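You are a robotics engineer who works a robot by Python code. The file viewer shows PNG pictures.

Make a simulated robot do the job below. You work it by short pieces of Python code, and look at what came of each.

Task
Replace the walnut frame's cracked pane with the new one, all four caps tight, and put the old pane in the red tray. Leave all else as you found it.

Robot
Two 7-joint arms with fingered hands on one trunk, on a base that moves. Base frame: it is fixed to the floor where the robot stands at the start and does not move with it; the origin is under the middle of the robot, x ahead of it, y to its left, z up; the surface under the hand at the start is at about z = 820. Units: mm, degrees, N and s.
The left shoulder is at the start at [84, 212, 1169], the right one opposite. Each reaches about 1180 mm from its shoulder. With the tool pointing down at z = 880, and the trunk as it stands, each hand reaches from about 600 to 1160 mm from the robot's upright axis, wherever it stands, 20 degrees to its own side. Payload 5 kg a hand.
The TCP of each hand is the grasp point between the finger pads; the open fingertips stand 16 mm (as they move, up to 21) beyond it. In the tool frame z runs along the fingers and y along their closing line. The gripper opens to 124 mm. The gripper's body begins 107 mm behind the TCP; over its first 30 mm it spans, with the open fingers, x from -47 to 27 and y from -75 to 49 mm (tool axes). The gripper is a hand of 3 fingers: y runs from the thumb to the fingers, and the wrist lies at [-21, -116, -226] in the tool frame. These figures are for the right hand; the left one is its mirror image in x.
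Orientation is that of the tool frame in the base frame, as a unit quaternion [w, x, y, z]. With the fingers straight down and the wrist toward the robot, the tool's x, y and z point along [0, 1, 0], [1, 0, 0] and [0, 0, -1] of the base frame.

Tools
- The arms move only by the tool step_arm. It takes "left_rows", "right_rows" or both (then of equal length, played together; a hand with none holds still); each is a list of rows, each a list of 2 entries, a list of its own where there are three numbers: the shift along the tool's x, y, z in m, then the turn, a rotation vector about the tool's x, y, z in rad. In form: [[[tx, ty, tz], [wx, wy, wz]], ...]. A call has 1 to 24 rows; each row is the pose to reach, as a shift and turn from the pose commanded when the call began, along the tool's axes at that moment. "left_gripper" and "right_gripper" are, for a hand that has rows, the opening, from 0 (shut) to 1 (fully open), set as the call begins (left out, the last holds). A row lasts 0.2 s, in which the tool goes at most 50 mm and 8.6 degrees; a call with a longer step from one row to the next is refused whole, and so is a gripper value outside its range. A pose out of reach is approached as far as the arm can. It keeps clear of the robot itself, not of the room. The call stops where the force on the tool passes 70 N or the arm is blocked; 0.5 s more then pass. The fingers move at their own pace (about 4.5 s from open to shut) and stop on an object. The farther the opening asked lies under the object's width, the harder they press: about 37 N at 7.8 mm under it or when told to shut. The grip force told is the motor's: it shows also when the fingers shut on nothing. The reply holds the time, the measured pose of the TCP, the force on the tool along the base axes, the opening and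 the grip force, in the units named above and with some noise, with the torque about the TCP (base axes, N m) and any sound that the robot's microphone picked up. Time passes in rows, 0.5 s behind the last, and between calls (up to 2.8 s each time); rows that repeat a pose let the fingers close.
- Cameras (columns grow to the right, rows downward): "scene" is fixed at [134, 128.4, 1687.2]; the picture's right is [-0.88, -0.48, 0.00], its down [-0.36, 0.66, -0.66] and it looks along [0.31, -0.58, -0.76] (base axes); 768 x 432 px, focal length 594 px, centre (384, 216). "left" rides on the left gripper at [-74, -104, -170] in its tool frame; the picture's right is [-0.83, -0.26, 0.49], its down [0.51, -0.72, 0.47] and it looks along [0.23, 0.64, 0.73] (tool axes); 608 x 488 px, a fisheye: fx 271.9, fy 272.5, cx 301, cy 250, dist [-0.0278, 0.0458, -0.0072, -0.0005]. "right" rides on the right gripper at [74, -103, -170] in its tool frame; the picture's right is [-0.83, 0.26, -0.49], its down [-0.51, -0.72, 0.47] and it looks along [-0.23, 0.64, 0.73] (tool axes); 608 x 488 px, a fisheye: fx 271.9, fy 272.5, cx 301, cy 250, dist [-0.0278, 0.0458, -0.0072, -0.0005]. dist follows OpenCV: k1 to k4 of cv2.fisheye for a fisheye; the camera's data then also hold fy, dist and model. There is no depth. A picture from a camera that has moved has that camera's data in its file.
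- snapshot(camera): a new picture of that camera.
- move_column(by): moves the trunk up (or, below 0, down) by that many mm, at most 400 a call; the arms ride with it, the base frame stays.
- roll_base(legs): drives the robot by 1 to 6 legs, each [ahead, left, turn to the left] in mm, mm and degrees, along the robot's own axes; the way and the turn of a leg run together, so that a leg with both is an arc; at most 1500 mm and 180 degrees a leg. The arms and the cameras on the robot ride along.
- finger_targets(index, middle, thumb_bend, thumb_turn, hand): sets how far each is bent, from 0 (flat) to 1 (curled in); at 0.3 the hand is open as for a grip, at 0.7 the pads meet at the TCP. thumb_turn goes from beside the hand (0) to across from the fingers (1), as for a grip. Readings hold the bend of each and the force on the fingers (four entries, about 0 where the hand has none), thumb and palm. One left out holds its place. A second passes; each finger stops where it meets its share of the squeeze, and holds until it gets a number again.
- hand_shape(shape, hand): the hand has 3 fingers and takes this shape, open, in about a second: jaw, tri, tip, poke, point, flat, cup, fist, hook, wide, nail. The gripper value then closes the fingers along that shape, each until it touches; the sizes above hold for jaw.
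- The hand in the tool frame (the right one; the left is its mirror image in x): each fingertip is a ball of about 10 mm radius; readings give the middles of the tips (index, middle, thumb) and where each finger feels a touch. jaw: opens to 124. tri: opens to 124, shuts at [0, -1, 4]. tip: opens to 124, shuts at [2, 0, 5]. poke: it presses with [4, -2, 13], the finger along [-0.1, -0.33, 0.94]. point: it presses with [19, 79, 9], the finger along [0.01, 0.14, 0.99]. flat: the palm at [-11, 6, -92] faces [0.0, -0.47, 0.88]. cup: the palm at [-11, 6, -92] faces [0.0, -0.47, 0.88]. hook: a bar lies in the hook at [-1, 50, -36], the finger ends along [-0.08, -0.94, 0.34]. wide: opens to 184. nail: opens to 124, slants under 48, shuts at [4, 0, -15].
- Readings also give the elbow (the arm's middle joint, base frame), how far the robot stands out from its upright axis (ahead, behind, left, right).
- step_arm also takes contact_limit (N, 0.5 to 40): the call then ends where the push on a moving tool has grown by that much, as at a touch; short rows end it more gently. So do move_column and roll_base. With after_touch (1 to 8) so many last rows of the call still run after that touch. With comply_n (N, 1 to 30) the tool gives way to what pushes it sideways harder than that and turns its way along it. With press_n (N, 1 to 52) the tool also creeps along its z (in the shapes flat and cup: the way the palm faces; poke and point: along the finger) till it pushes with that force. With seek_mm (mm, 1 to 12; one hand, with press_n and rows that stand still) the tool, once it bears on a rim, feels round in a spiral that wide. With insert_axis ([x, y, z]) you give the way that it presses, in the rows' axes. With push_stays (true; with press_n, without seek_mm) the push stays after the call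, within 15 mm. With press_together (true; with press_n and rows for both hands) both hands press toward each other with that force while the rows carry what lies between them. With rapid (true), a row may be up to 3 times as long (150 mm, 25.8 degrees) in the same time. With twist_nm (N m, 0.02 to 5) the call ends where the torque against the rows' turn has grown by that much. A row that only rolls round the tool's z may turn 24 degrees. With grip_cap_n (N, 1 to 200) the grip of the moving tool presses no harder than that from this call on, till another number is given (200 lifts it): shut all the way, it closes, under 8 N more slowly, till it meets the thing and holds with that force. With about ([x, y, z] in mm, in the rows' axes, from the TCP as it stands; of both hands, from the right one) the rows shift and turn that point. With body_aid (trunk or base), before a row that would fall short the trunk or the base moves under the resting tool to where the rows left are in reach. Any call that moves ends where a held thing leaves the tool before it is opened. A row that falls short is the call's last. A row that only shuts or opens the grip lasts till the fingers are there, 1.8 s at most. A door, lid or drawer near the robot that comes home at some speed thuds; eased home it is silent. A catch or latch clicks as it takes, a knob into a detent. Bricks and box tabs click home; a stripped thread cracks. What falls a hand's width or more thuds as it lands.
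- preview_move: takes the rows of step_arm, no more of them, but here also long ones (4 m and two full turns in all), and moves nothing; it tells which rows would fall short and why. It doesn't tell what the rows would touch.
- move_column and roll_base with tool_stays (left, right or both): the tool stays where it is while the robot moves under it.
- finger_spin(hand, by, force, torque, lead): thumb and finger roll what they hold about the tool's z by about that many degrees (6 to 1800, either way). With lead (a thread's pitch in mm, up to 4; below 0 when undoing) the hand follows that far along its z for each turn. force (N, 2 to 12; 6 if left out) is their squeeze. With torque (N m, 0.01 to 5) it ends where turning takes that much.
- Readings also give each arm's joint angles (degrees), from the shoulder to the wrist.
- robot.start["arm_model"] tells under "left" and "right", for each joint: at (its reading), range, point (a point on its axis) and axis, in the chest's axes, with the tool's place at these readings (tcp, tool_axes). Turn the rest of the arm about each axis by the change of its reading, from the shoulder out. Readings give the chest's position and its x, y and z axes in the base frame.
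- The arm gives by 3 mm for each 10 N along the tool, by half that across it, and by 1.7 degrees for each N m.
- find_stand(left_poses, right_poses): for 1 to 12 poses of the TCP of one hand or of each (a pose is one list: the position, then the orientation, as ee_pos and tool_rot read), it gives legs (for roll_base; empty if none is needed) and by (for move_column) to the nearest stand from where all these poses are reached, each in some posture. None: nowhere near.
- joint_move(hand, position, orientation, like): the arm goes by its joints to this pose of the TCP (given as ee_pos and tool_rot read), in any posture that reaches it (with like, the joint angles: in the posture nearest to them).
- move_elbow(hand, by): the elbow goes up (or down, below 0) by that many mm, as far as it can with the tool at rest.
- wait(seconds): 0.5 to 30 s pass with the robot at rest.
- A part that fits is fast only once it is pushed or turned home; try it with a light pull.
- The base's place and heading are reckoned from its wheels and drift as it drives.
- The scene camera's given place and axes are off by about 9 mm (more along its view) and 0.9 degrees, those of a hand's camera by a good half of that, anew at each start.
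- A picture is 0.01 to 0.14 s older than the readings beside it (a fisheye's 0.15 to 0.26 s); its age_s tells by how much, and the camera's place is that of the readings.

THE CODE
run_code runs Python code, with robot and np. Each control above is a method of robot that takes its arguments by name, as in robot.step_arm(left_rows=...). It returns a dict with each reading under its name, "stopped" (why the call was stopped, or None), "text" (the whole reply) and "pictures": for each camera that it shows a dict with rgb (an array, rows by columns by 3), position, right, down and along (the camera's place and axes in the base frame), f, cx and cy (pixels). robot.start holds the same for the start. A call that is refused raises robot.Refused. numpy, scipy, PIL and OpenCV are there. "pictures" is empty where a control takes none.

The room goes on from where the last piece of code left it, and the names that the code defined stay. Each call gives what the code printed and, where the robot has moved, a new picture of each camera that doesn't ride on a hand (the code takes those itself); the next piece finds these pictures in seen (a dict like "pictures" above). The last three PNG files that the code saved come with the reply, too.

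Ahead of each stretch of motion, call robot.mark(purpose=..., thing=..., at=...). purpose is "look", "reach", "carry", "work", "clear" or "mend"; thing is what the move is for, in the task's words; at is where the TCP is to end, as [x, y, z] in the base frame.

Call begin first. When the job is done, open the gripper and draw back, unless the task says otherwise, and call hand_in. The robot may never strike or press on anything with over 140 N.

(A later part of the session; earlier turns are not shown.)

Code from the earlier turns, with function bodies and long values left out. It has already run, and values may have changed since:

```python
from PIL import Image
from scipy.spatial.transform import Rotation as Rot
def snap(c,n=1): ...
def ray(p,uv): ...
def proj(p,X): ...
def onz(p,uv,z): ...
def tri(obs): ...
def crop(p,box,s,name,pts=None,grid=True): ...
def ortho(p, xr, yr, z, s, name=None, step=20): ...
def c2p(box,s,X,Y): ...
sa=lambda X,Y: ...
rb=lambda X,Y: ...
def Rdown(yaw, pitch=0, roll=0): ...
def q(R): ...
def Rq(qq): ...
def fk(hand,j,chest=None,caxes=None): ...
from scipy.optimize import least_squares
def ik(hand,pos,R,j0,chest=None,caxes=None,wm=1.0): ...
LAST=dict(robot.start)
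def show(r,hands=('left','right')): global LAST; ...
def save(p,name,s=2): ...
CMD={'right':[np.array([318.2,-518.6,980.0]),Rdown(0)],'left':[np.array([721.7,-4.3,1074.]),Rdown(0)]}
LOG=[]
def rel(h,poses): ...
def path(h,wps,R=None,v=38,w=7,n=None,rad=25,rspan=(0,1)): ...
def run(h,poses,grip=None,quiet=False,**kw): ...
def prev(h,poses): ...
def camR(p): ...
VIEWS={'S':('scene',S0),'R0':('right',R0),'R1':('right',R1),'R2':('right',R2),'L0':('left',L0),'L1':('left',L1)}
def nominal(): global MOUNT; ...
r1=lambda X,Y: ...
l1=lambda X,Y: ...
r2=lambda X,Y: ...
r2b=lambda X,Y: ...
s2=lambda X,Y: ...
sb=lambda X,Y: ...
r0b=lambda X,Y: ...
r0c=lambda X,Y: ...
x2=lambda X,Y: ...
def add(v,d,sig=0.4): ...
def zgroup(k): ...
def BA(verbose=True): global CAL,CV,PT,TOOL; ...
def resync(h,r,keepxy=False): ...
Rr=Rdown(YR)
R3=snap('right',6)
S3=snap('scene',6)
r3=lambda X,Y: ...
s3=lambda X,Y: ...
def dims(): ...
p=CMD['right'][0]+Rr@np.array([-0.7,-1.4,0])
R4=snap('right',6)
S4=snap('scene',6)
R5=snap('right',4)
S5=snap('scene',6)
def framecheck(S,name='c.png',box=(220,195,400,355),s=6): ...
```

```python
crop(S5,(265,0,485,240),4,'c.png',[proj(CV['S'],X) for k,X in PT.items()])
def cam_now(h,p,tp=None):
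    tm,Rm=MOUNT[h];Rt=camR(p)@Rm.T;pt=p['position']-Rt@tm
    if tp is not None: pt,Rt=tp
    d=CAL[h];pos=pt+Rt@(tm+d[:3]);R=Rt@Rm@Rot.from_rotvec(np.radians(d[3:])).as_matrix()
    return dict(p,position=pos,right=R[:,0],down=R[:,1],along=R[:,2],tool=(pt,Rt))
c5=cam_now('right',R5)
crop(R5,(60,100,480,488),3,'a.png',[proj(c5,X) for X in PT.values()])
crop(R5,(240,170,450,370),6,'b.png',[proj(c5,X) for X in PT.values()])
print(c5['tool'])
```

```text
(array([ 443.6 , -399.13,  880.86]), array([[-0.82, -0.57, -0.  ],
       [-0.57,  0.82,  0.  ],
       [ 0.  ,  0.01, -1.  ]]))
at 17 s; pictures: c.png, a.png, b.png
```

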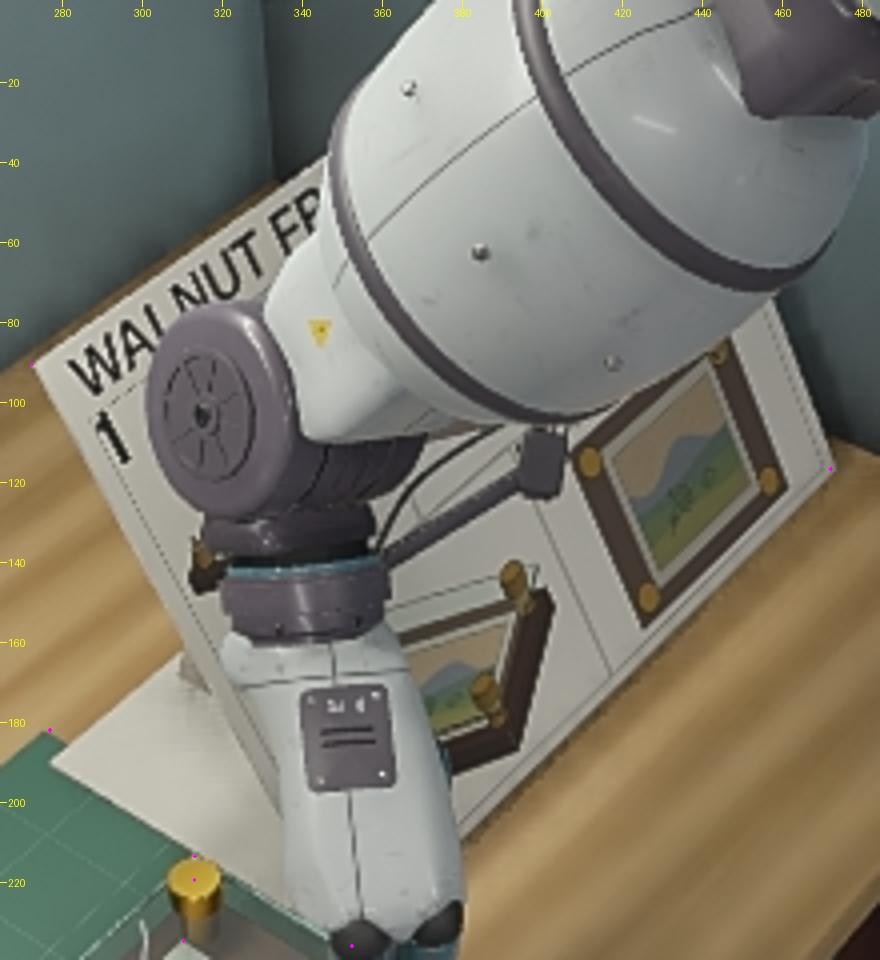

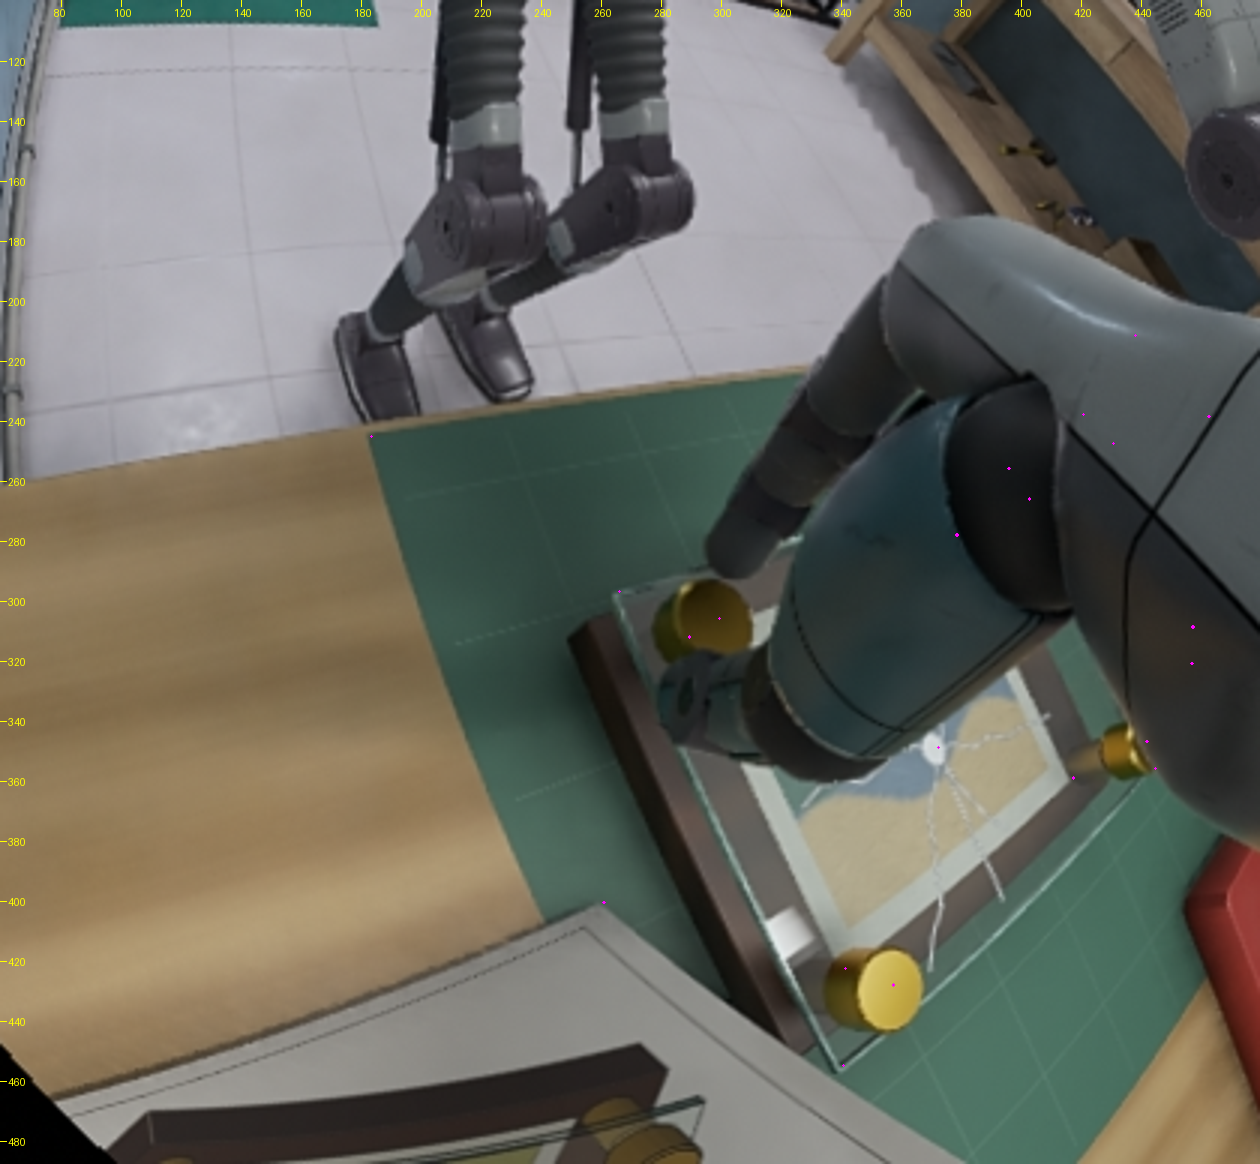

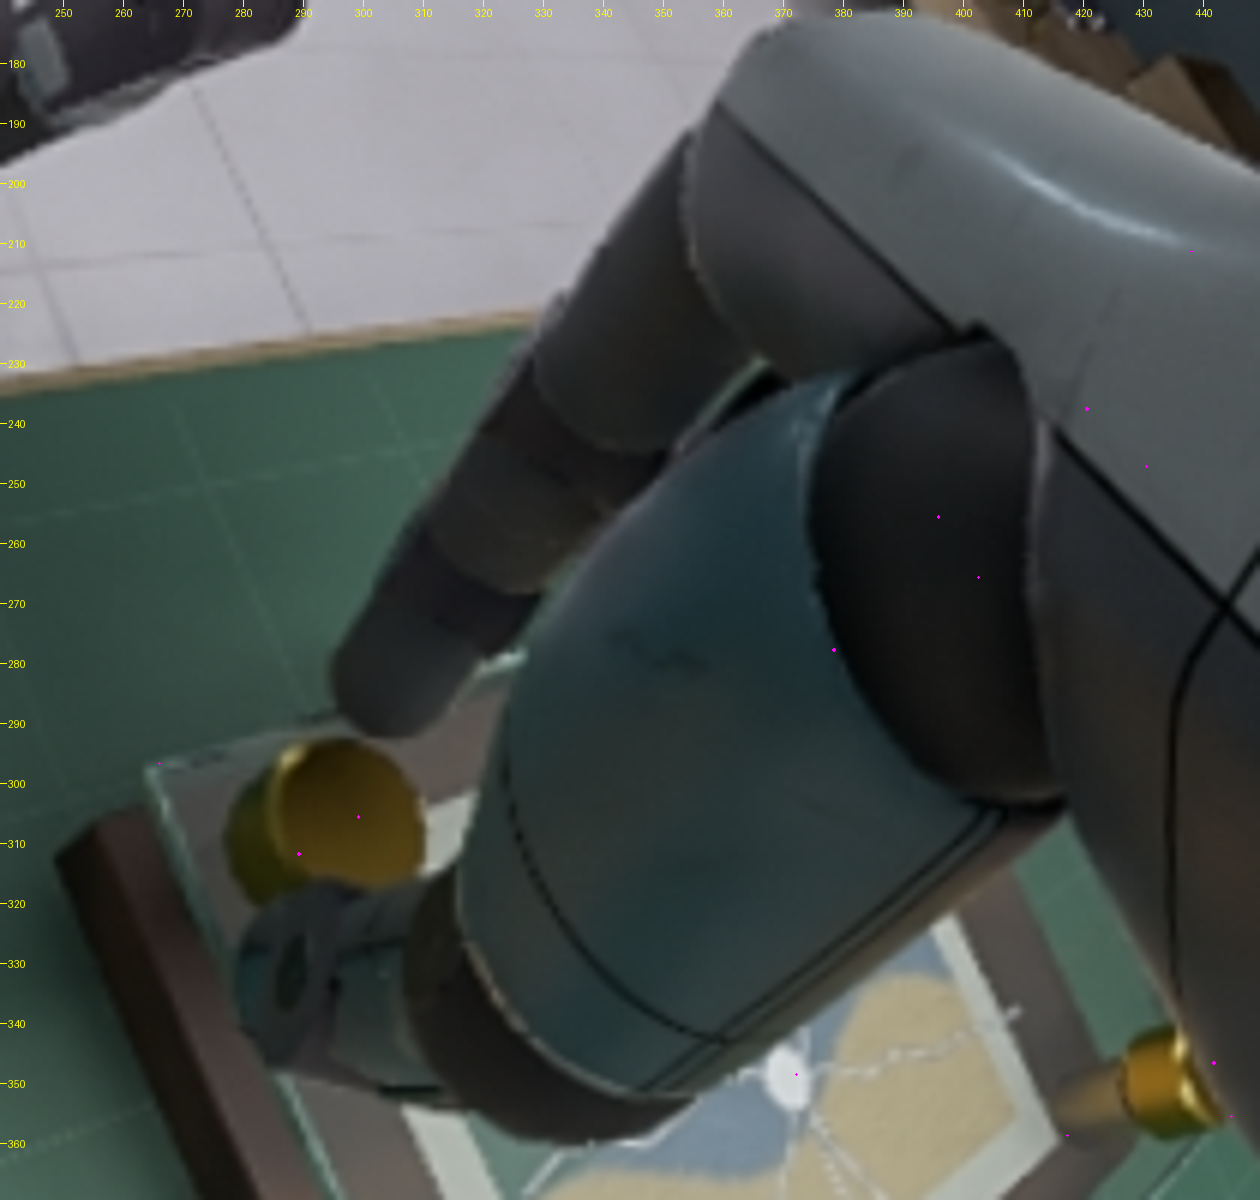

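```python
r5=lambda X,Y:c2p((240,170),6,X,Y); r5a=lambda X,Y:c2p((60,100),3,X,Y)
VIEWS['R5']=('right',R5);nominal()
add('R5',{'paneNR':r5(146,766),'chip':r5(787,1077),'picFL':r5(1059,1138)})
add('R5',{'capNR':r5(347,818),'capFR':r5a(888,988),'paneFR':r5a(838,1073),'card':r5a(599,904),'matNR':r5a(367,434)},0.6)
def toolpose(h,p):
    tm,Rm=MOUNT[h];Rt=camR(p)@Rm.T;pt=p['position']-Rt@tm
    p2=np.array(p['rd'][h+'_ee_pos']);R2_=Rq(p['rd'][h+'_tool_rot'])
    return pt,Rt,p2,R2_
for v,(c,p) in VIEWS.items():
    if c!='scene':
        a,Ra,b,Rb=toolpose(c,p);print(v,a-b,np.degrees(Rot.from_matrix(Ra@Rb.T).as_rotvec()))
BA();dims()
print('cap in tool',TOOL['R5'][1].T@(PT['capNR']-TOOL['R5'][0]))
# clearance model
cA=PT['card'];cU=PT['cardT']-cA;cV=PT['cardBR']-cA
def dcard(X):
    u=np.clip((X-cA)@cU/(cU@cU),0,1);v=np.clip((X-cA)@cV/(cV@cV),0,1); return np.linalg.norm(X-(cA+u*cU+v*cV))
ax=np.array([0,0.6026,0.798]);W=np.array([-21,-116,-226.])
SPH={'wrist':(W,58),'j7':(W+55*ax,42),'flange':(W+90*ax,38),'hand1':(W+125*ax+[8,0,0],36),'hand2':(np.array([-6,-10,-110.]),33),'knuck':(np.array([-4,25,-80.]),33),'fing':(np.array([-4,40,-35.]),28),'tip':(np.array([0,30,3.]),13),'thumb':(np.array([3,-45,-80.]),26),'thumb2':(np.array([2,-50,-35.]),20),'cam':(np.array([74,-103,-175.]),28)}
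def clear(p,R,h='right'):
    m=np.array([1 if h=='right' else -1,1,1])
    d={k:dcard(p+R@(c*m))-r for k,(c,r) in SPH.items()};k=min(d,key=d.get);return k,round(d[k])
chest=np.array([-74.5,0.3,1179.6])
for k in ['NR','FR','FL','NL']:
    p=np.r_[PT['cap'][:2] if 0 else PT['cap'+k][:2],881]
    print(k)
    for seq in [range(35,141,20),range(15,-110,-20)]:
      j=[9.5,133.4,-15.6,122.7,26.8,7.1,77.5]
      for yaw in seq:
        j,e,m,el=ik('right',p,Rdown(yaw),j,chest)
        print('  ',yaw,clear(p,Rdown(yaw)),np.round(j),round(e,1),round(m),np.round(el))
```

```text
R0 [0.32 0.79 0.37] [ 0.12 -0.06  0.01]
R1 [-0.14  0.52 -0.12] [-0.03 -0.05  0.03]
R2 [1.43 0.4  0.61] [-0.07 -0.05  0.01]
L0 [-0.16  0.69  0.32] [0.03 0.01 0.02]
L1 [ 0.16 -0.69 -0.32] [-0.03 -0.01 -0.02]
R3 [ 0.17 -1.18 -0.68] [-0.02  0.03 -0.04]
R5 [ 0.4  -0.98 -0.19] [-0.07 -0.04 -0.01]
scene [ 2.05 -8.48 -8.91 -0.61  0.64  0.59] +- [4.04 4.03 4.25 0.25 0.24 0.18]
left [-2.17 -0.01 -3.35 -0.05  0.14 -0.19] +- [2.31 2.18 1.79 0.28 0.26 0.25]
right [-2.29 -3.61 -5.09  0.19 -0.23 -0.2 ] +- [0.74 0.78 0.95 0.15 0.14 0.15]
odo [-0.75  0.07 -0.08] +- [0.92 0.94 0.08]
vR0 [-0.14 -0.01 -1.   -0.05  0.05 -0.  ] +- [0.57 0.55 0.61 0.08 0.1  0.08]
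vR1 [-0.19 -0.29  1.3   0.07 -0.16 -0.03] +- [0.53 0.52 0.74 0.09 0.12 0.08]
vR2 [-0.74 -0.3  -0.19 -0.    0.04  0.02] +- [0.5  0.42 0.48 0.09 0.09 0.08]
vL0 [ 0.08  0.02  0.02  0.   -0.01 -0.  ] +- [0.58 0.58 0.6  0.1  0.1  0.1 ]
vL1 [-0.08 -0.08  0.07 -0.02  0.02  0.01] +- [0.58 0.58 0.59 0.1  0.1  0.1 ]
vR3 [ 0.69  0.23  0.09 -0.02  0.04  0.03] +- [0.49 0.41 0.47 0.1  0.1  0.09]
vR5 [ 0.36  0.52  0.12  0.02 -0.02 -0.  ] +- [0.53 0.57 0.49 0.1  0.1  0.09]
zcap [876.63] +- [0.71]
capFL [ 582.34 -258.38] +- [1.02 0.92]
capFR [ 556.25 -419.42] +- [0.83 0.69]
capNL [ 471.   -239.91] +- [0.81 0.83]
capNR [ 444.18 -401.15] +- [0.54 0.48]
card [ 498.5  -454.12  824.78] +- [0.78 0.62 1.21]
cardBR [ 429.87 -868.81  824.29] +- [3.26 7.7  6.09]
cardT [ 648.29 -479.54 1083.61] +- [2.23 1.23 1.3 ]
zpane [863.81] +- [0.63]
chip [ 518.56 -346.5 ] +- [0.69 0.61]
znew [856.01] +- [0.96]
holeFR [ 588.97 -130.71] +- [1.31 1.28]
holeNR [481.68 -95.99] +- [1.24 1.3 ]
zmat [819.94] +- [1.13]
matFL [803.66  85.26] +- [2.56 2.42]
matFR [ 701.4  -507.27] +- [2.47 2.6 ]
matNL [434.77 145.9 ] +- [2.08 3.83]
matNR [ 335.99 -442.99] +- [0.67 0.65]
newFL [661.61  35.96] +- [1.85 1.89]
newFR [ 599.97 -152.96] +- [1.27 1.2 ]
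newNL [518.77  81.13] +- [2.03 2.96]
newNR [ 458.09 -108.35] +- [1.18 1.47]
paneFL [ 603.77 -243.74] +- [1.15 1.1 ]
paneFR [ 570.73 -440.08] +- [0.91 0.75]
paneNL [ 456.52 -219.73] +- [0.82 0.88]
paneNR [ 423.8  -415.91] +- [0.51 0.48]
zpic [842.69] +- [0.87]
picFL [ 582.71 -269.59] +- [1.02 0.9 ]
picFR [ 559.44 -409.48] +- [0.92 0.74]
picNL [ 467.16 -250.41] +- [0.82 0.89]
picNR [ 443.63 -390.38] +- [0.69 0.59]
tabNR [ 256.72 -861.26  826.84] +- [ 6.23 50.66 41.7 ]
cost 35.80253647265687 130
tips [-0.13  0.31  1.03 -0.04 -0.78 -1.07 -0.5  -0.38  0.09 -0.27]
capFL capFR 163.14 80.8
capNL capNR 163.46 80.56
capFL capNL 112.86 -9.42
capFR capNR 113.55 -9.26
paneFL paneFR 199.1 80.45
paneNL paneNR 198.89 80.53
paneFL paneNL 149.2 -9.26
paneFR paneNR 148.91 -9.34
newFL newFR 198.72 71.93
newFR newNR 148.73 -17.45
holeFR holeNR 112.76 -17.93
cap in tool [ 1.33 -2.49  4.39]
NR
   35 ('fing', 72) [ 10. 132. -15. 123.   5.   6.  99.] 0.0 15 [  90. -575. 1445.]
   55 ('fing', 85) [  8. 127. -10. 117.  -8.  22.  95.] 0.0 20 [  90. -595. 1416.]
   75 ('thumb2', 86) [  3. 126.  -4. 111. -13.  38.  84.] 0.0 21 [ 108. -602. 1394.]
   95 ('thumb2', 71) [ -4. 126.   3. 105. -16.  51.  72.] 0.0 21 [ 137. -595. 1381.]
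   115 ('thumb2', 57) [-10. 127.  11. 101. -23.  63.  62.] 0.0 20 [ 165. -589. 1365.]
   135 ('wrist', 47) [-16. 127.  20.  99. -31.  74.  53.] 0.0 20 [ 187. -585. 1345.]
   15 ('fing', 60) [ 13. 128. -13. 128.  43. -13.  75.] 0.0 16 [  69. -595. 1428.]
   -5 ('fing', 50) [ 12. 123.  -7. 132.  43. -34.  91.] 0.0 12 [  62. -616. 1397.]
   -25 ('fing', 45) [  6. 124.   1. 134.  46. -51. 108.] 0.0 10 [  90. -610. 1392.]
   -45 ('fing', 48) [ -1. 127.   9. 134.  54. -64. 125.] 0.0 10 [ 130. -590. 1396.]
   -65 ('tip', 56) [ -8. 127.  19. 131.  65. -77. 137.] 0.0 13 [ 162. -585. 1375.]
   -85 ('tip', 63) [-16. 127.  29. 126.  75. -87. 150.] 0.0 18 [ 188. -582. 1350.]
   -105 ('tip', 71) [-23. 127.  37. 120.  86. -96. 163.] 0.0 9 [ 206. -582. 1321.]
FR
   35 ('thumb2', 15) [ -3. 133.  -1. 106.  -3.  14. 111.] 0.0 14 [ 160. -563. 1413.]
   55 ('thumb2', 2) [ -8. 127.   7. 100. -13.  30. 101.] 0.0 20 [ 158. -590. 1371.]
   75 ('thumb2', -12) [-14. 127.  15.  92. -14.  46.  87.] 0.0 20 [ 178. -589. 1347.]
   95 ('thumb2', -13) [-22. 127.  23.  86. -19.  61.  75.] 0.0 20 [ 204. -584. 1322.]
   115 ('wrist', -29) [-29. 127.  35.  80. -28.  75.  65.] 0.0 20 [ 226. -578. 1290.]
   135 ('wrist', -34) [-38. 128.  48.  77. -39.  89.  55.] 0.0 19 [ 245. -573. 1256.]
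   15 ('knuck', 18) [ -2. 128.   3. 112.  80. -13.  40.] 0.0 19 [ 135. -588. 1395.]
   -5 ('knuck', 9) [ -5. 121.  13. 116.  58. -34.  74.] 0.0 26 [ 121. -618. 1351.]
   -25 ('knuck', 1) [ -9. 123.  18. 118.  55. -50.  96.] 0.0 24 [ 143. -608. 1349.]
   -45 ('knuck', -5) [-13. 127.  23. 118.  60. -62. 113.] 0.0 20 [ 177. -585. 1357.]
   -65 ('fing', -11) [-21. 127.  33. 114.  67. -77. 126.] 0.0 20 [ 204. -580. 1330.]
   -85 ('fing', -23) [-30. 127.  44. 109.  74. -91. 138.] 0.0 20 [ 228. -576. 1295.]
   -105 ('fing', -18) [-33. 131.  47. 102.  84. -97. 152.] 0.0 16 [ 253. -557. 1288.]
FL
   35 ('j7', 135) [-11. 147.   9. 112.   5.   2. 118.] 0.0 0 [ 240. -470. 1442.]
   55 ('wrist', 99) [-16. 136.  21. 106. -26.  19. 126.] 0.0 11 [ 227. -537. 1377.]
   75 ('wrist', 70) [-25. 130.  35.  99. -30.  37. 110.] 0.0 17 [ 233. -562. 1321.]
   95 ('wrist', 57) [-37. 128.  52.  92. -37.  56.  99.] 0.0 19 [ 249. -569. 1262.]
   115 ('wrist', 69) [-47. 130.  65.  85. -42.  73.  87.] 0.0 17 [ 273. -556. 1220.]
   135 ('cam', 67) [-48. 135.  67.  81. -44.  85.  71.] 0.0 12 [ 300. -527. 1216.]
   15 ('flange', 155) [-20. 129.  32. 117.  61. -32.  65.] 0.0 18 [ 208. -572. 1341.]
   -5 ('knuck', 172) [-26. 127.  42. 119.  54. -51.  86.] 0.0 20 [ 219. -577. 1309.]
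   -25 ('knuck', 164) [-36. 128.  54. 119.  54. -71. 101.] 0.0 19 [ 242. -572. 1270.]
   -45 ('fing', 154) [-46. 130.  67. 116.  56. -89. 115.] 0.0 17 [ 268. -559. 1225.]
   -65 ('fing', 144) [-46. 135.  67. 112.  65. -98. 131.] 0.0 12 [ 297. -529. 1230.]
   -85 ('fing', 139) [ -43.  140.   62.  105.   77. -101.  148.] 0.0 7 [ 321. -493. 1255.]
   -105 ('fing', 140) [ -42.  144.   59.   98.   90. -103.  163.] 0.0 3 [ 337. -466. 1266.]
NL
   35 ('thumb2', 198) [ -7. 129.  16. 129.  59. -18.  53.] 0.0 15 [ 160. -580. 1387.]
   55 ('flange', 181) [ -5. 140.   6. 123.   4.   8.  97.] 0.0 7 [ 190. -517. 1444.]
   75 ('wrist', 151) [-11. 131.  18. 117. -26.  25. 108.] 0.0 16 [ 185. -567. 1381.]
   95 ('wrist', 126) [-19. 127.  30. 111. -31.  43.  97.] 0.0 20 [ 199. -581. 1336.]
   115 ('wrist', 118) [-28. 127.  41. 106. -35.  58.  86.] 0.0 20 [ 223. -577. 1302.]
   135 ('wrist', 131) [-38. 128.  55. 102. -42.  74.  77.] 0.0 19 [ 247. -571. 1259.]
   15 ('fing', 202) [ -9. 128.  20. 133.  45. -35.  84.] 0.0 11 [ 167. -581. 1376.]
   -5 ('fing', 188) [-16. 127.  30. 135.  46. -54. 101.] 0.0 9 [ 188. -582. 1350.]
   -25 ('fing', 176) [-26. 127.  42. 135.  51. -73. 115.] 0.0 9 [ 218. -576. 1314.]
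   -45 ('fing', 167) [-38. 128.  58. 132.  58. -92. 127.] 0.0 12 [ 248. -570. 1258.]
   -65 ('fing', 163) [-38. 134.  58. 128.  69. -99. 145.] 0.0 13 [ 280. -537. 1270.]
   -85 ('fing', 164) [ -38.  138.   58.  122.   81. -102.  161.] 0.0 9 [ 301. -511. 1278.]
   -105 ('fing', 171) [-27. 147.  43. 115. 100. -91. 172.] 7.3 0 [ 313. -451. 1358.]
at 17 s; pictures: none, as the robot has not moved
```

```python
CMD['right']=[np.array([443.6,-398.6,881.0]),Rdown(125)]
YAW={'right':125}
def brief(r,h='right'):
    print('t',r['t'],'pos',r[h+'_ee_pos'],'d',np.round(np.array(r[h+'_ee_pos'])-CMD[h][0],1),'dr',np.round(np.degrees(Rot.from_matrix(Rq(r[h+'_tool_rot'])@CMD[h][1].T).as_rotvec()),1),'F',r.get(h+'_mean force',r[h+'_contact_force']),'T',r[h+'_torque'],'w',r[h+'_gripper_width'],'ff',r[h+'_finger forces'],'\n    tips',r[h+'_fingertips'],'touch',r.get(h+'_touch'),'j',np.round(r[h+'_joint angles']).tolist(),[l for l in r['text'].split('\n') if not l.startswith(('left_','right_','t:','robot x','chest','stands','trunk','right joints','left joints'))])
def run(h,poses,grip=None,quiet=False,**kw):
    a={h+'_rows':rel(h,poses)}
    if grip is not None: a[h+'_gripper']=float(grip)
    r=robot.step_arm(**a,**kw)
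    CMD[h]=[np.array(poses[-1][0],float),poses[-1][1]]
    d={k:v for k,v in r.items() if k!='pictures'};LAST.clear();LAST.update(d)
    LOG.append((h,CMD[h][0].copy(),CMD[h][1].copy(),d))
    if not quiet or r['stopped']: brief(r,h)
    return r
def swing(yaw,p=None,grip=None,hold=1,tail=0,step=23.9,h='right',**kw):
    p0=CMD[h][0].copy();y0=YAW[h];p=p0 if p is None else np.array(p,float)
    n=max(1,int(np.ceil(abs(yaw-y0)/step)))
    ps=[(p0,Rdown(y0))]*hold+[(p0+(p-p0)*i/n,Rdown(y0+(yaw-y0)*i/n)) for i in range(1,n+1)]
    ps+=[ps[-1]]*tail
    r=run(h,ps,grip,**kw);YAW[h]=yaw
    return r
def hsnap(h='right',n=5):
    p=snap(h,n);p['rd']=dict(LAST);p['cmd']=(CMD[h][0].copy(),CMD[h][1].copy());return p
cNR=np.array([444.1,-401.2])
r=swing(5.5,np.r_[cNR,881.8],grip=33/124)
A1=hsnap();SA1=snap('scene',6)
r=swing(125,np.r_[cNR,882.1],grip=0,grip_cap_n=8,tail=2)
B1=hsnap()
def sheet(items,name):
    ims=[]
    for p,box,s,pts in items:
        crop(p,box,s,'/tmp/t.png',pts);ims.append(Image.open('/tmp/t.png').copy())
    im=Image.new('RGB',(sum(i.width for i in ims),max(i.height for i in ims)));x=0
    for i in ims: im.paste(i,(x,0));x+=i.width
    im.save(name)
bx=(255,270,325,345)
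sheet([(R5,bx,7,None),(A1,bx,7,None),(B1,bx,7,None)],'a.png')
```

```text
t 18.9 pos [443.7, -401.4, 882.3] d [-0.4 -0.2  0.5] dr [ 0.5  0.3 -0.1] F [0.4, 0.5, -0.7] T [-0.01, -0.01, -0.03] w 32.8 ff [0.0, 0.1, 0.0, 0.0, 0.1, 0.0] 
    tips [[1.2, 25.5, 5.2], [-12.6, -4.1, -56.0], [-1.4, -28.1, 2.3]] touch None j [11.0, 132.0, -13.0, 130.0, 32.0, -19.0, 98.0] []
t 21.8 pos [443.4, -401.6, 882.7] d [-0.7 -0.4  0.6] dr [ 0.2  0.1 -0.1] F [-2.57, -0.78, 0.67] T [0.02, -0.01, -0.05] w 19.3 ff [7.8, 0.0, 0.0, 0.0, 7.3, 0.0] 
    tips [[2.3, 19.8, 5.2], [-12.3, -3.0, -70.2], [2.2, -20.9, 2.8]] touch [[1.2, 12.0, 4.4], None, [-0.3, -13.0, 4.1]] j [-11.0, 134.0, 8.0, 100.0, -18.0, 66.0, 50.0] []
at 22 s; pictures: scene, t.png, a.png
```

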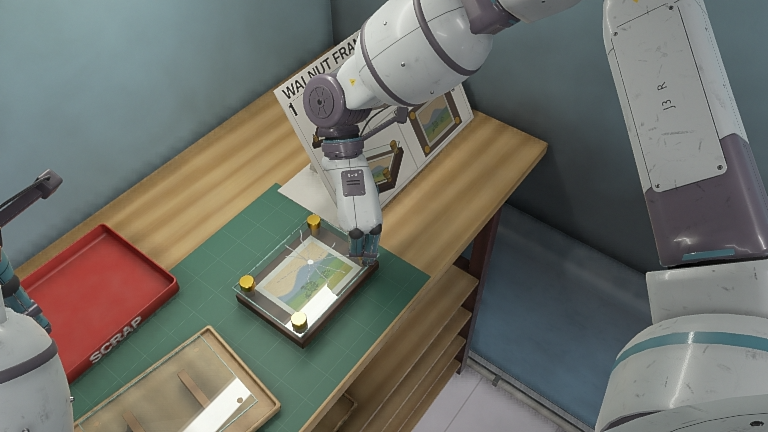

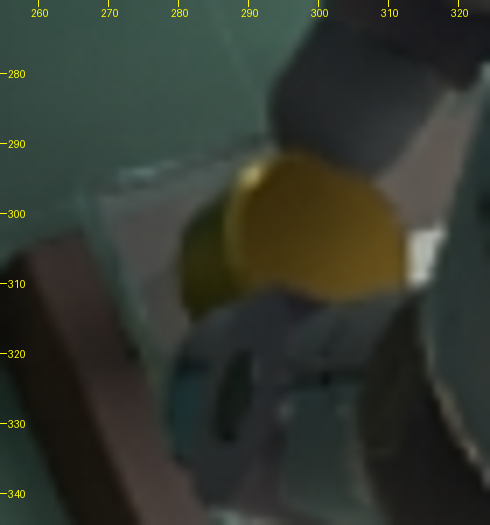

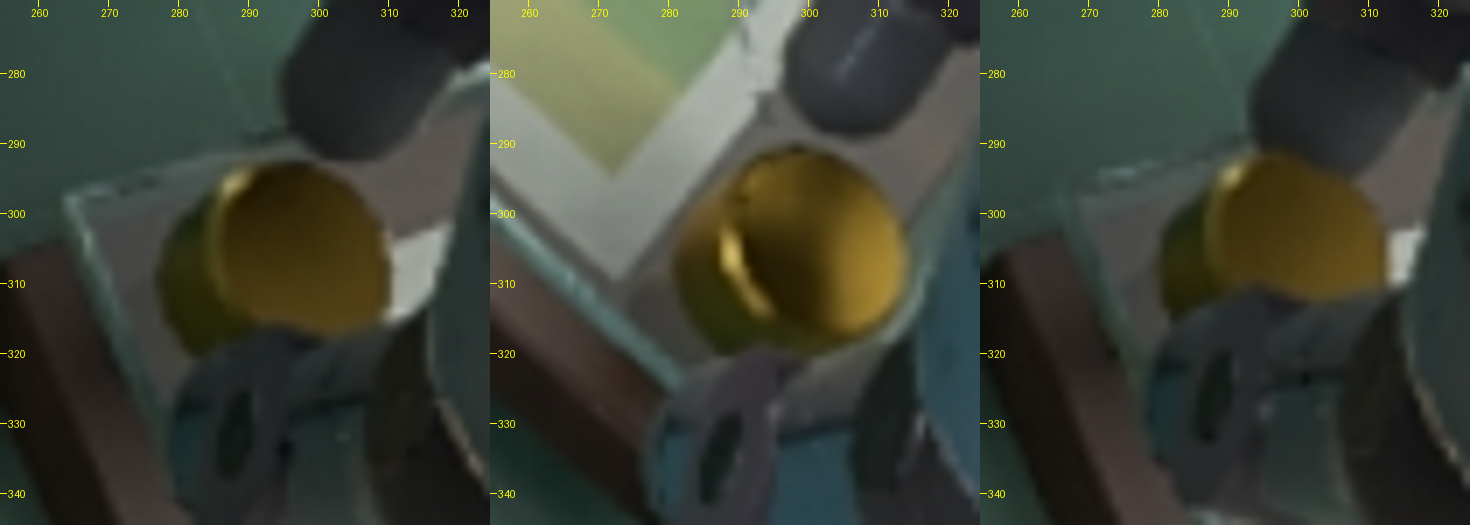

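```python
def sheet(items,name,cols=None):
    import io
    ims=[]
    for p,box,s,pts in items:
        crop(p,box,s,'/tmp/t.bmp',pts);ims.append(Image.open('/tmp/t.bmp').copy())
    cols=cols or len(ims);w=max(i.width for i in ims);hh=max(i.height for i in ims)
    im=Image.new('RGB',(w*cols,hh*int(np.ceil(len(ims)/cols))))
    for k,i in enumerate(ims): im.paste(i,(w*(k%cols),hh*(k//cols)))
    im.save(name)
As=[A1];SAs=[SA1];Bs=[B1]
for i in range(2):
    z=881.8+0.2*i
    r=swing(5.5,np.r_[cNR,z],grip=33/124)
    As.append(hsnap());SAs.append(snap('scene',6))
    r=swing(125,np.r_[cNR,z+0.6],grip=0,grip_cap_n=8,tail=2)
    Bs.append(hsnap())
    if r['stopped']: break
sheet([(p,bx,6,None) for p in As+Bs],'a.png',3)
sheet([(p,(348,236,382,270),10,None) for p in [S3]+SAs],'b.png')
```

```text
t 24.3 pos [444.0, -401.2, 882.6] d [-0.1  0.   0.8] dr [ 0.3  0.2 -0.1] F [0.3, 0.1, -0.2] T [-0.01, -0.01, 0.0] w 32.7 ff [0.1, 0.0, 0.0, 0.0, 0.0, 0.0] 
    tips [[1.3, 25.8, 5.6], [-13.0, -4.0, -57.0], [0.1, -28.0, 3.0]] touch None j [10.0, 135.0, -14.0, 130.0, 21.0, -17.0, 110.0] []
t 27.2 pos [442.7, -400.5, 882.6] d [-1.4  0.7  0.2] dr [ 0.1  0.  -0.1] F [-3.71, -1.25, 0.67] T [0.01, 0.0, -0.05] w 17.2 ff [7.9, 0.0, 0.1, 0.0, 7.7, 0.0] 
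    tips [[2.7, 16.2, 6.4], [-12.6, -2.0, -70.5], [1.5, -23.2, 2.7]] touch [[1.5, 9.8, 6.0], None, [0.5, -14.7, 3.7]] j [-11.0, 133.0, 8.0, 100.0, -19.0, 67.0, 50.0] []
t 30.9 pos [443.1, -400.9, 882.2] d [-1.   0.3  0.2] dr [ 0.2  0.1 -0.1] F [0.0, 0.4, 0.8] T [0.06, 0.0, 0.01] w 32.5 ff [0.0, 0.0, 0.1, 0.2, 0.0, 0.0] 
    tips [[0.7, 26.4, 5.3], [-11.5, -4.5, -56.4], [0.3, -28.7, 4.2]] touch None j [10.0, 135.0, -14.0, 130.0, 22.0, -17.0, 109.0] []
t 33.6 pos [443.4, -403.4, 883.1] d [-0.7 -2.2  0.5] dr [ 0.2 -0.2 -0.1] F [-3.5, -4.46, 0.46] T [0.02, 0.01, -0.05] w 17.1 ff [6.7, 0.1, 0.1, 0.1, 8.5, 0.0] 
    tips [[2.1, 17.8, 5.7], [-11.5, -3.0, -70.8], [2.0, -20.8, 4.5]] touch [[1.1, 11.1, 5.2], None, [0.6, -13.1, 4.2]] j [-11.0, 132.0, 9.0, 100.0, -20.0, 67.0, 51.0] []
at 34 s; pictures: scene, a.png, b.png
```

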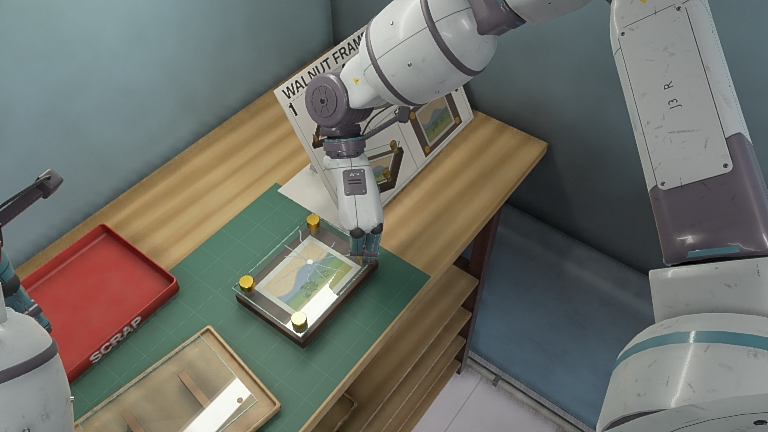

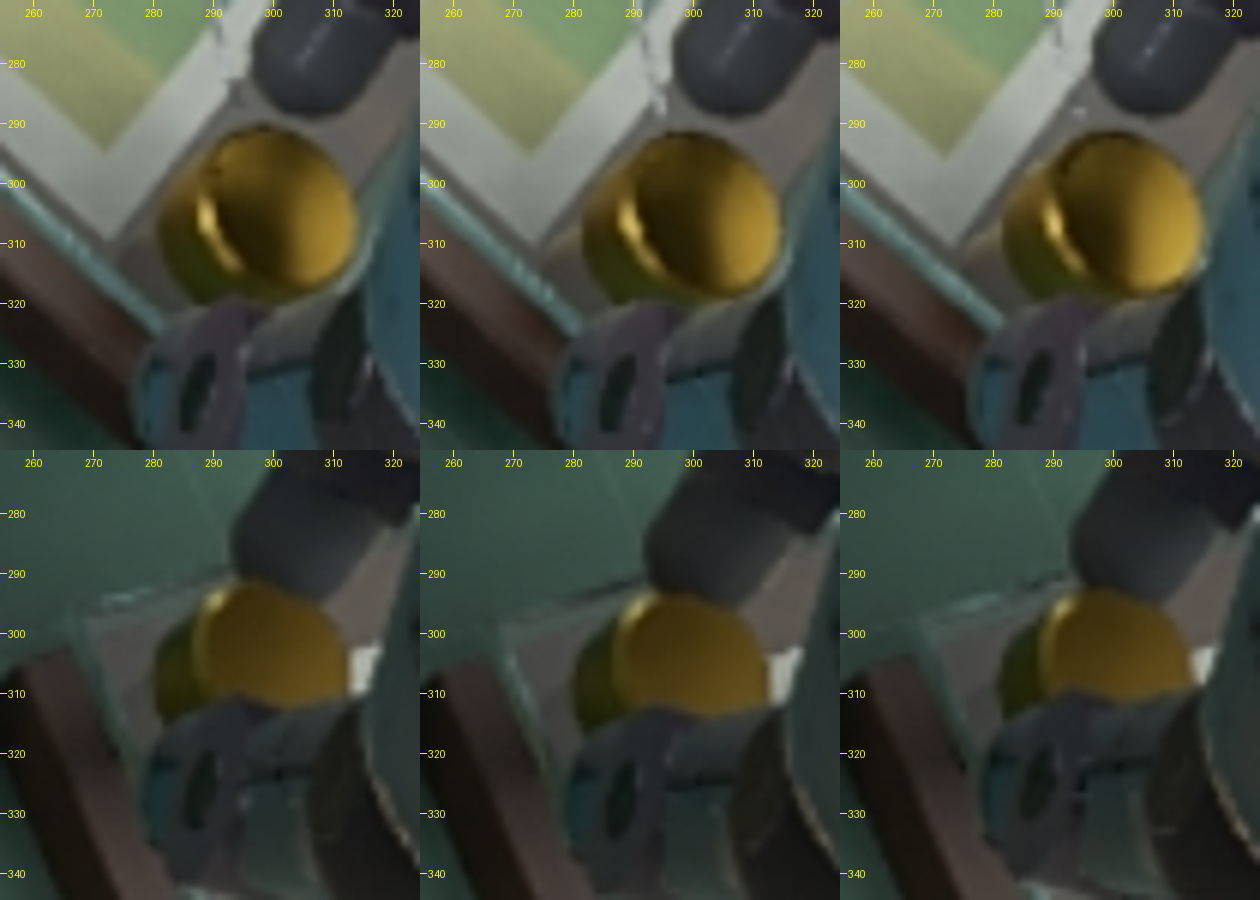

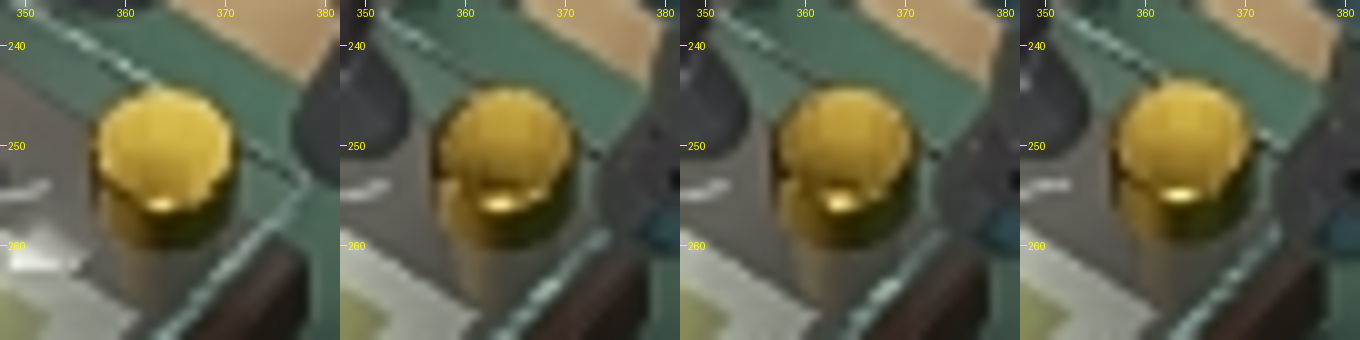

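```python
from scipy import ndimage as ndi
def yel(p): 
    a=p['rgb'].astype(float)+6; return (a[...,0]+a[...,1]-2*a[...,2])/a.sum(-1)
def gry(p): return p['rgb'].astype(float).mean(-1)
def reg(a,b,box,init=(0,0),mask=None):
    x0,y0,x1,y1=box;Y,X=np.mgrid[y0:y1,x0:x1].astype(float)
    a=ndi.gaussian_filter(a,0.7);b=ndi.spline_filter(ndi.gaussian_filter(b,0.7));A=a[y0:y1,x0:x1]
    m=np.ones_like(A,bool) if mask is None else mask
    A=(A[m]-A[m].mean())/A[m].std()
    def f(t):
        B=ndi.map_coordinates(b,[Y[m]+t[1],X[m]+t[0]],order=3,prefilter=False);return (B-B.mean())/B.std()-A
    return least_squares(f,np.array(init,float)+1e-2,loss='soft_l1',f_scale=0.2).x
SB=snap('scene',8)
for nm,p in zip(['S5','A1','A2','A3','B3'],[S5]+SAs+[SB]):
    print(nm,'capNR',reg(yel(S3),yel(p),(355,241,373,262)),'FR',reg(yel(S3),yel(p),(304,211,323,230)),'FL',reg(yel(S3),yel(p),(236,272,256,292)),'picmid',reg(gry(S3),gry(p),(285,240,330,290)),'picL',reg(gry(S3),gry(p),(235,275,285,310)))
for p in As[1:]:
    print('A cap',reg(yel(A1),yel(p),(278,288,315,317)),'pic',reg(gry(A1),gry(p),(255,275,280,312)))
for p in Bs[1:]:
    print('B cap',reg(yel(B1),yel(p),(277,288,314,309)),'corner',reg(gry(B1),gry(p),(248,292,277,325)))
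sheet([(p,(240,255,340,345),6,None) for p in [As[0],As[2],Bs[0],Bs[2]]],'a.png',2)
```

```text
S5 capNR [1.91 2.97] FR [-0.06 -0.06] FL [-0.    0.01] picmid [-0.03 -0.01] picL [-0.   -0.01]
A1 capNR [-0.08 -0.13] FR [-0.06 -0.04] FL [-0.01  0.01] picmid [-0.01 -0.05] picL [ 0.   -0.01]
A2 capNR [-0.12 -0.22] FR [-0.09 -0.03] FL [-0.01 -0.  ] picmid [-0.01 -0.05] picL [-0.   -0.01]
A3 capNR [-0.34 -0.84] FR [-0.34 -0.26] FL [0.03 0.01] picmid [-0.11 -0.23] picL [ 0.05 -0.07]
B3 capNR [-3.79  6.83] FR [-0.7  -0.26] FL [-0.27  0.12] picmid [-0.44 -0.2 ] picL [-0.26 -0.  ]
A cap [0.55 0.86] pic [0.64 0.73]
A cap [0.89 0.59] pic [-0.06  0.99]
B cap [-0.03  1.4 ] corner [-0.47  1.46]
B cap [0.91 0.86] corner [0.4  0.73]
at 34 s; pictures: a.png
```

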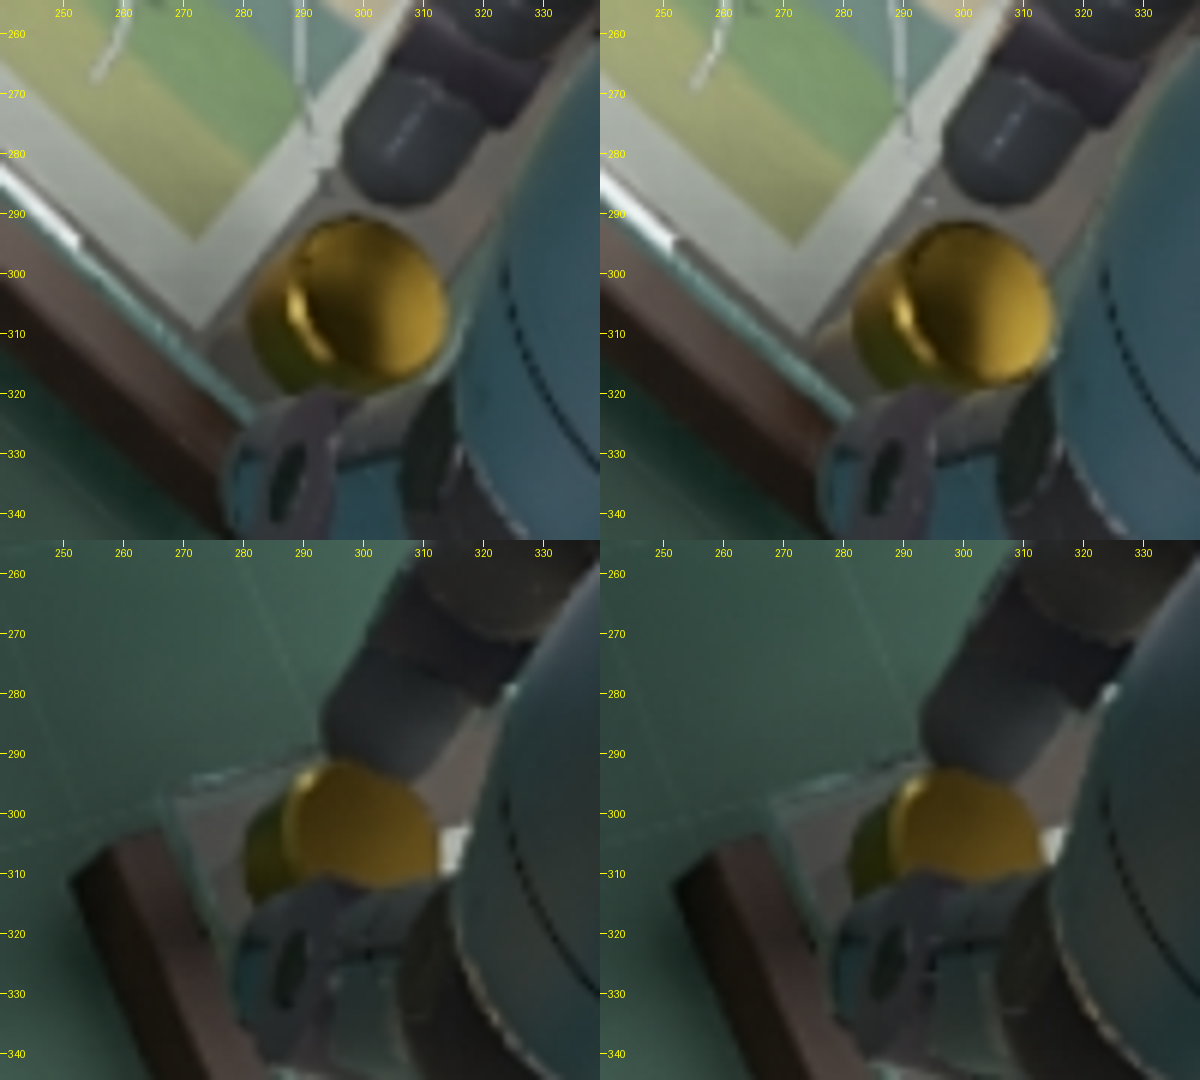

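```python
cNR=np.array([444.9,-401.9])
r=swing(5.5,np.r_[cNR,882.2],grip=33/124)
As.append(hsnap());SAs.append(snap('scene',6))
r=show(robot.finger_spin(hand='right',by=-118,force=6,lead=-1.0),('right',))
Bs.append(hsnap());SB=snap('scene',8)
for nm,p in zip(['A4','B4'],[SAs[-1],SB]):
    print(nm,'capNR',reg(yel(S3),yel(p),(355,241,373,262)),'FR',reg(yel(S3),yel(p),(304,211,323,230)),'FL',reg(yel(S3),yel(p),(236,272,256,292)),'picmid',reg(gry(S3),gry(p),(285,240,330,290)),'picL',reg(gry(S3),gry(p),(235,275,285,310)))
sheet([(p,(240,255,340,345),6,None) for p in [As[-1],Bs[-1]]],'a.png',2)
```

```text
t 36.3 pos [443.9, -401.4, 882.2] d [-1.   0.5  0. ] dr [ 0.3  0.2 -0.2] F [1.2, -0.3, 0.3] T [0.02, 0.03, 0.01] w 30.5 ff [0.0, 0.1, 0.0, 0.0, 0.0, 0.0] 
    tips [[2.2, 25.7, 6.2], [-12.6, -5.0, -56.8], [0.7, -27.2, 4.2]] touch None j [10.0, 136.0, -14.0, 130.0, 21.0, -17.0, 111.0] []
t: 45.7 | right_ee_pos: [444.4, -402.5, 883.7] | right_tool_rot: [0.003, -0.287, 0.958, 0.003] | right_contact_force: [0.1, -0.2, 0.4] | right_mean force: [-0.07, -0.49, -0.31] | right_torque: [0.01, 0.01, -0.01] | right_gripper_width: 24.6 | right_grasp_force: 0.1 | right_shape: tip | right_bend: [0.61, 0.95, 0.62, 1.0] | right_finger forces: [0.1, 0.0, 0.0, 0.0, 0.1, 0.1] | right_fingertips: [[2.3, 22.2, 5.7], [-12.9, -6.2, -59.6], [0.2, -23.2, 4.5]] | right_joint angles: [-10.4, 132.3, 8.3, 99.8, -18.8, 66.0, 51.4] | right_elbow: [188.4, -562.2, 1385.3] | robot x, y, heading: [-141.3, 0.5, -0.1] | chest position: [-74.4, -0.0, 1181.5] | fingers rolled: -118.0 | strokes: 2

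A4 capNR [-0.58 -1.  ] FR [-0.72 -0.29] FL [-0.27  0.12] picmid [-0.44 -0.22] picL [-0.26 -0.  ]
B4 capNR [ 2.91 -0.9 ] FR [-0.84 -0.4 ] FL [-0.27  0.13] picmid [-0.48 -0.25] picL [-0.27 -0.02]
at 46 s; pictures: scene, a.png
```

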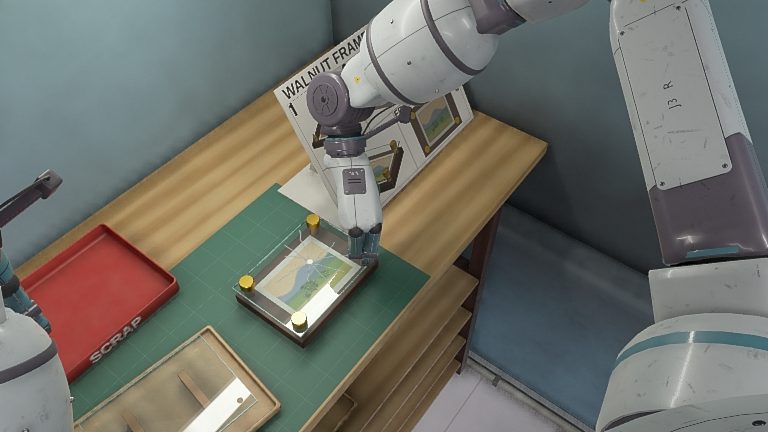

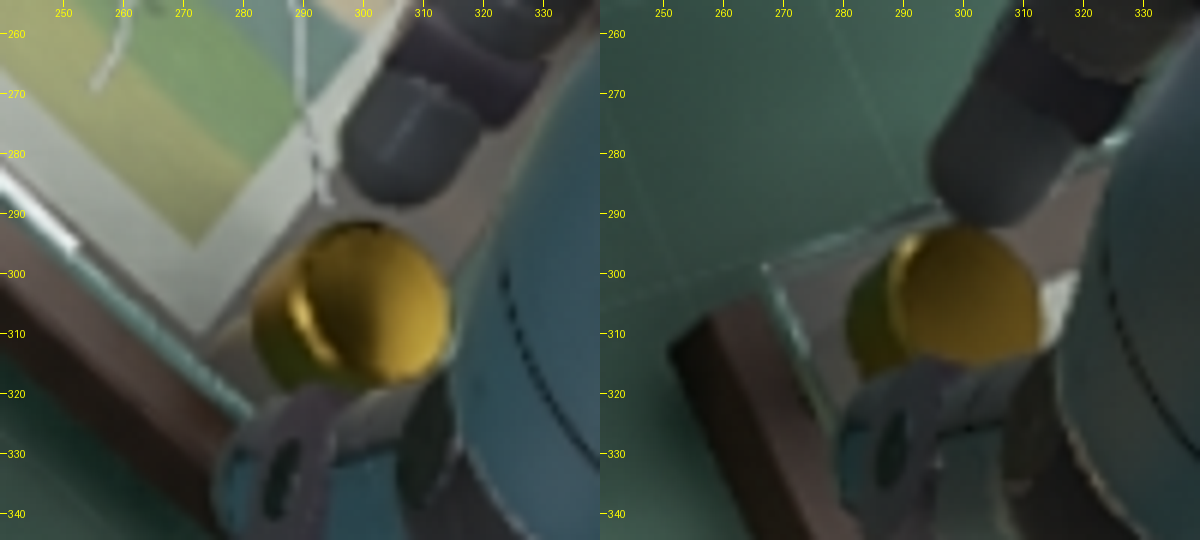

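```python
CMD['right']=[np.array([444.7,-402.2,883.2]),Rdown(123.5)];YAW['right']=123.5
def turn(yaw,p,pull=0,step=18,cap=6,tail=3,**kw):
    h='right';p0=CMD[h][0].copy();y0=YAW[h];p=np.array(p,float)
    n=max(1,int(np.ceil(abs(yaw-y0)/step)))
    ps=[(p0,Rdown(y0))]+[(p0+(p-p0)*i/n,Rdown(y0+(yaw-y0)*i/n)) for i in range(1,n+1)]
    ps+=[(p+[0,0,pull],Rdown(yaw))]*tail
    r=run(h,ps,0,grip_cap_n=cap,**kw);YAW[h]=yaw
    return r
def fshift(p,ref=None):
    ref=S3 if ref is None else ref
    return 'FR',reg(yel(ref),yel(p),(304,211,323,230)),'FL',reg(yel(ref),yel(p),(236,272,256,292)),'picmid',reg(gry(ref),gry(p),(285,240,330,290))
z=882.6
for i in range(2):
    r=swing(-18,np.r_[cNR,z],grip=33/124)
    As.append(hsnap());SAs.append(snap('scene',6));print('   capNR',reg(yel(S3),yel(SAs[-1]),(355,241,373,262)),*fshift(SAs[-1]))
    z+=0.4
    r=turn(125,np.r_[cNR,z],pull=2.0,tail=4)
    Bs.append(hsnap())
    print('B cap',reg(yel(B1),yel(Bs[-1]),(277,288,314,309)),'corner',reg(gry(B1),gry(Bs[-1]),(248,292,277,325)))
    if r['stopped'] or r['right_mean force'][2]>-1.0: break
sheet([(p,(240,255,340,345),6,None) for p in As[-2:]+Bs[-2:]],'a.png',2)
```

```text
t 48.0 pos [445.1, -403.0, 881.1] d [ 0.2 -1.1 -1.5] dr [ 0.4 -0.1 -0.5] F [0.0, 0.0, 0.0] T [0.02, -0.01, 0.03] w 31.0 ff [0.0, 0.1, 0.1, 0.1, 0.0, 0.0] 
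    tips [[0.6, 26.1, 4.9], [-12.3, -2.8, -56.6], [-0.2, -27.0, 4.2]] touch None j [7.0, 136.0, -8.0, 134.0, 35.0, -36.0, 120.0] []
   capNR [-0.77 -0.87] FR [-0.85 -0.4 ] FL [-0.27  0.12] picmid [-0.49 -0.27]
t 51.4 pos [445.4, -403.6, 883.2] d [ 0.5 -1.7 -1.8] dr [ 0.7 -0.4 -0.3] F [-0.89, -0.01, -3.16] T [0.02, 0.04, -0.02] w 19.6 ff [4.4, 0.0, 0.0, 0.0, 4.7, 0.1] 
    tips [[2.0, 19.1, 4.5], [-11.5, -2.7, -70.8], [1.0, -21.1, 3.2]] touch [[0.6, 12.4, 4.3], None, [0.0, -12.0, 3.9]] j [-10.0, 134.0, 7.0, 100.0, -18.0, 66.0, 49.0] []
B cap [ 0.53 -0.19] corner [-0.38  0.44]
t 54.3 pos [444.6, -402.2, 883.4] d [-0.3 -0.3  0.4] dr [ 0.9 -0.5 -0.4] F [0.3, -0.1, 0.6] T [0.02, 0.0, 0.03] w 30.3 ff [0.0, 0.0, 0.1, 0.0, 0.0, 0.0] 
    tips [[1.0, 26.4, 6.8], [-13.0, -4.8, -56.6], [0.8, -26.4, 3.7]] touch None j [8.0, 134.0, -8.0, 134.0, 36.0, -36.0, 118.0] []
   capNR [-0.94 -1.21] FR [-1.   -0.47] FL [-0.29  0.13] picmid [-0.54 -0.36]
t 58.0 pos [446.0, -403.4, 883.6] d [ 1.1 -1.5 -1.8] dr [ 0.6 -0.3 -0.1] F [-0.48, -1.41, -1.93] T [-0.01, 0.03, 0.04] w 21.4 ff [4.6, 0.0, 0.0, 0.0, 5.5, 0.1] 
    tips [[1.8, 18.9, 5.1], [-13.5, -3.4, -71.0], [0.8, -21.6, 2.6]] touch [[0.5, 12.6, 4.3], None, [0.0, -12.5, 3.8]] j [-10.0, 134.0, 7.0, 100.0, -17.0, 66.0, 49.0] []
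B cap [0.54 0.59] corner [-0.56  1.01]
at 58 s; pictures: scene, a.png
```

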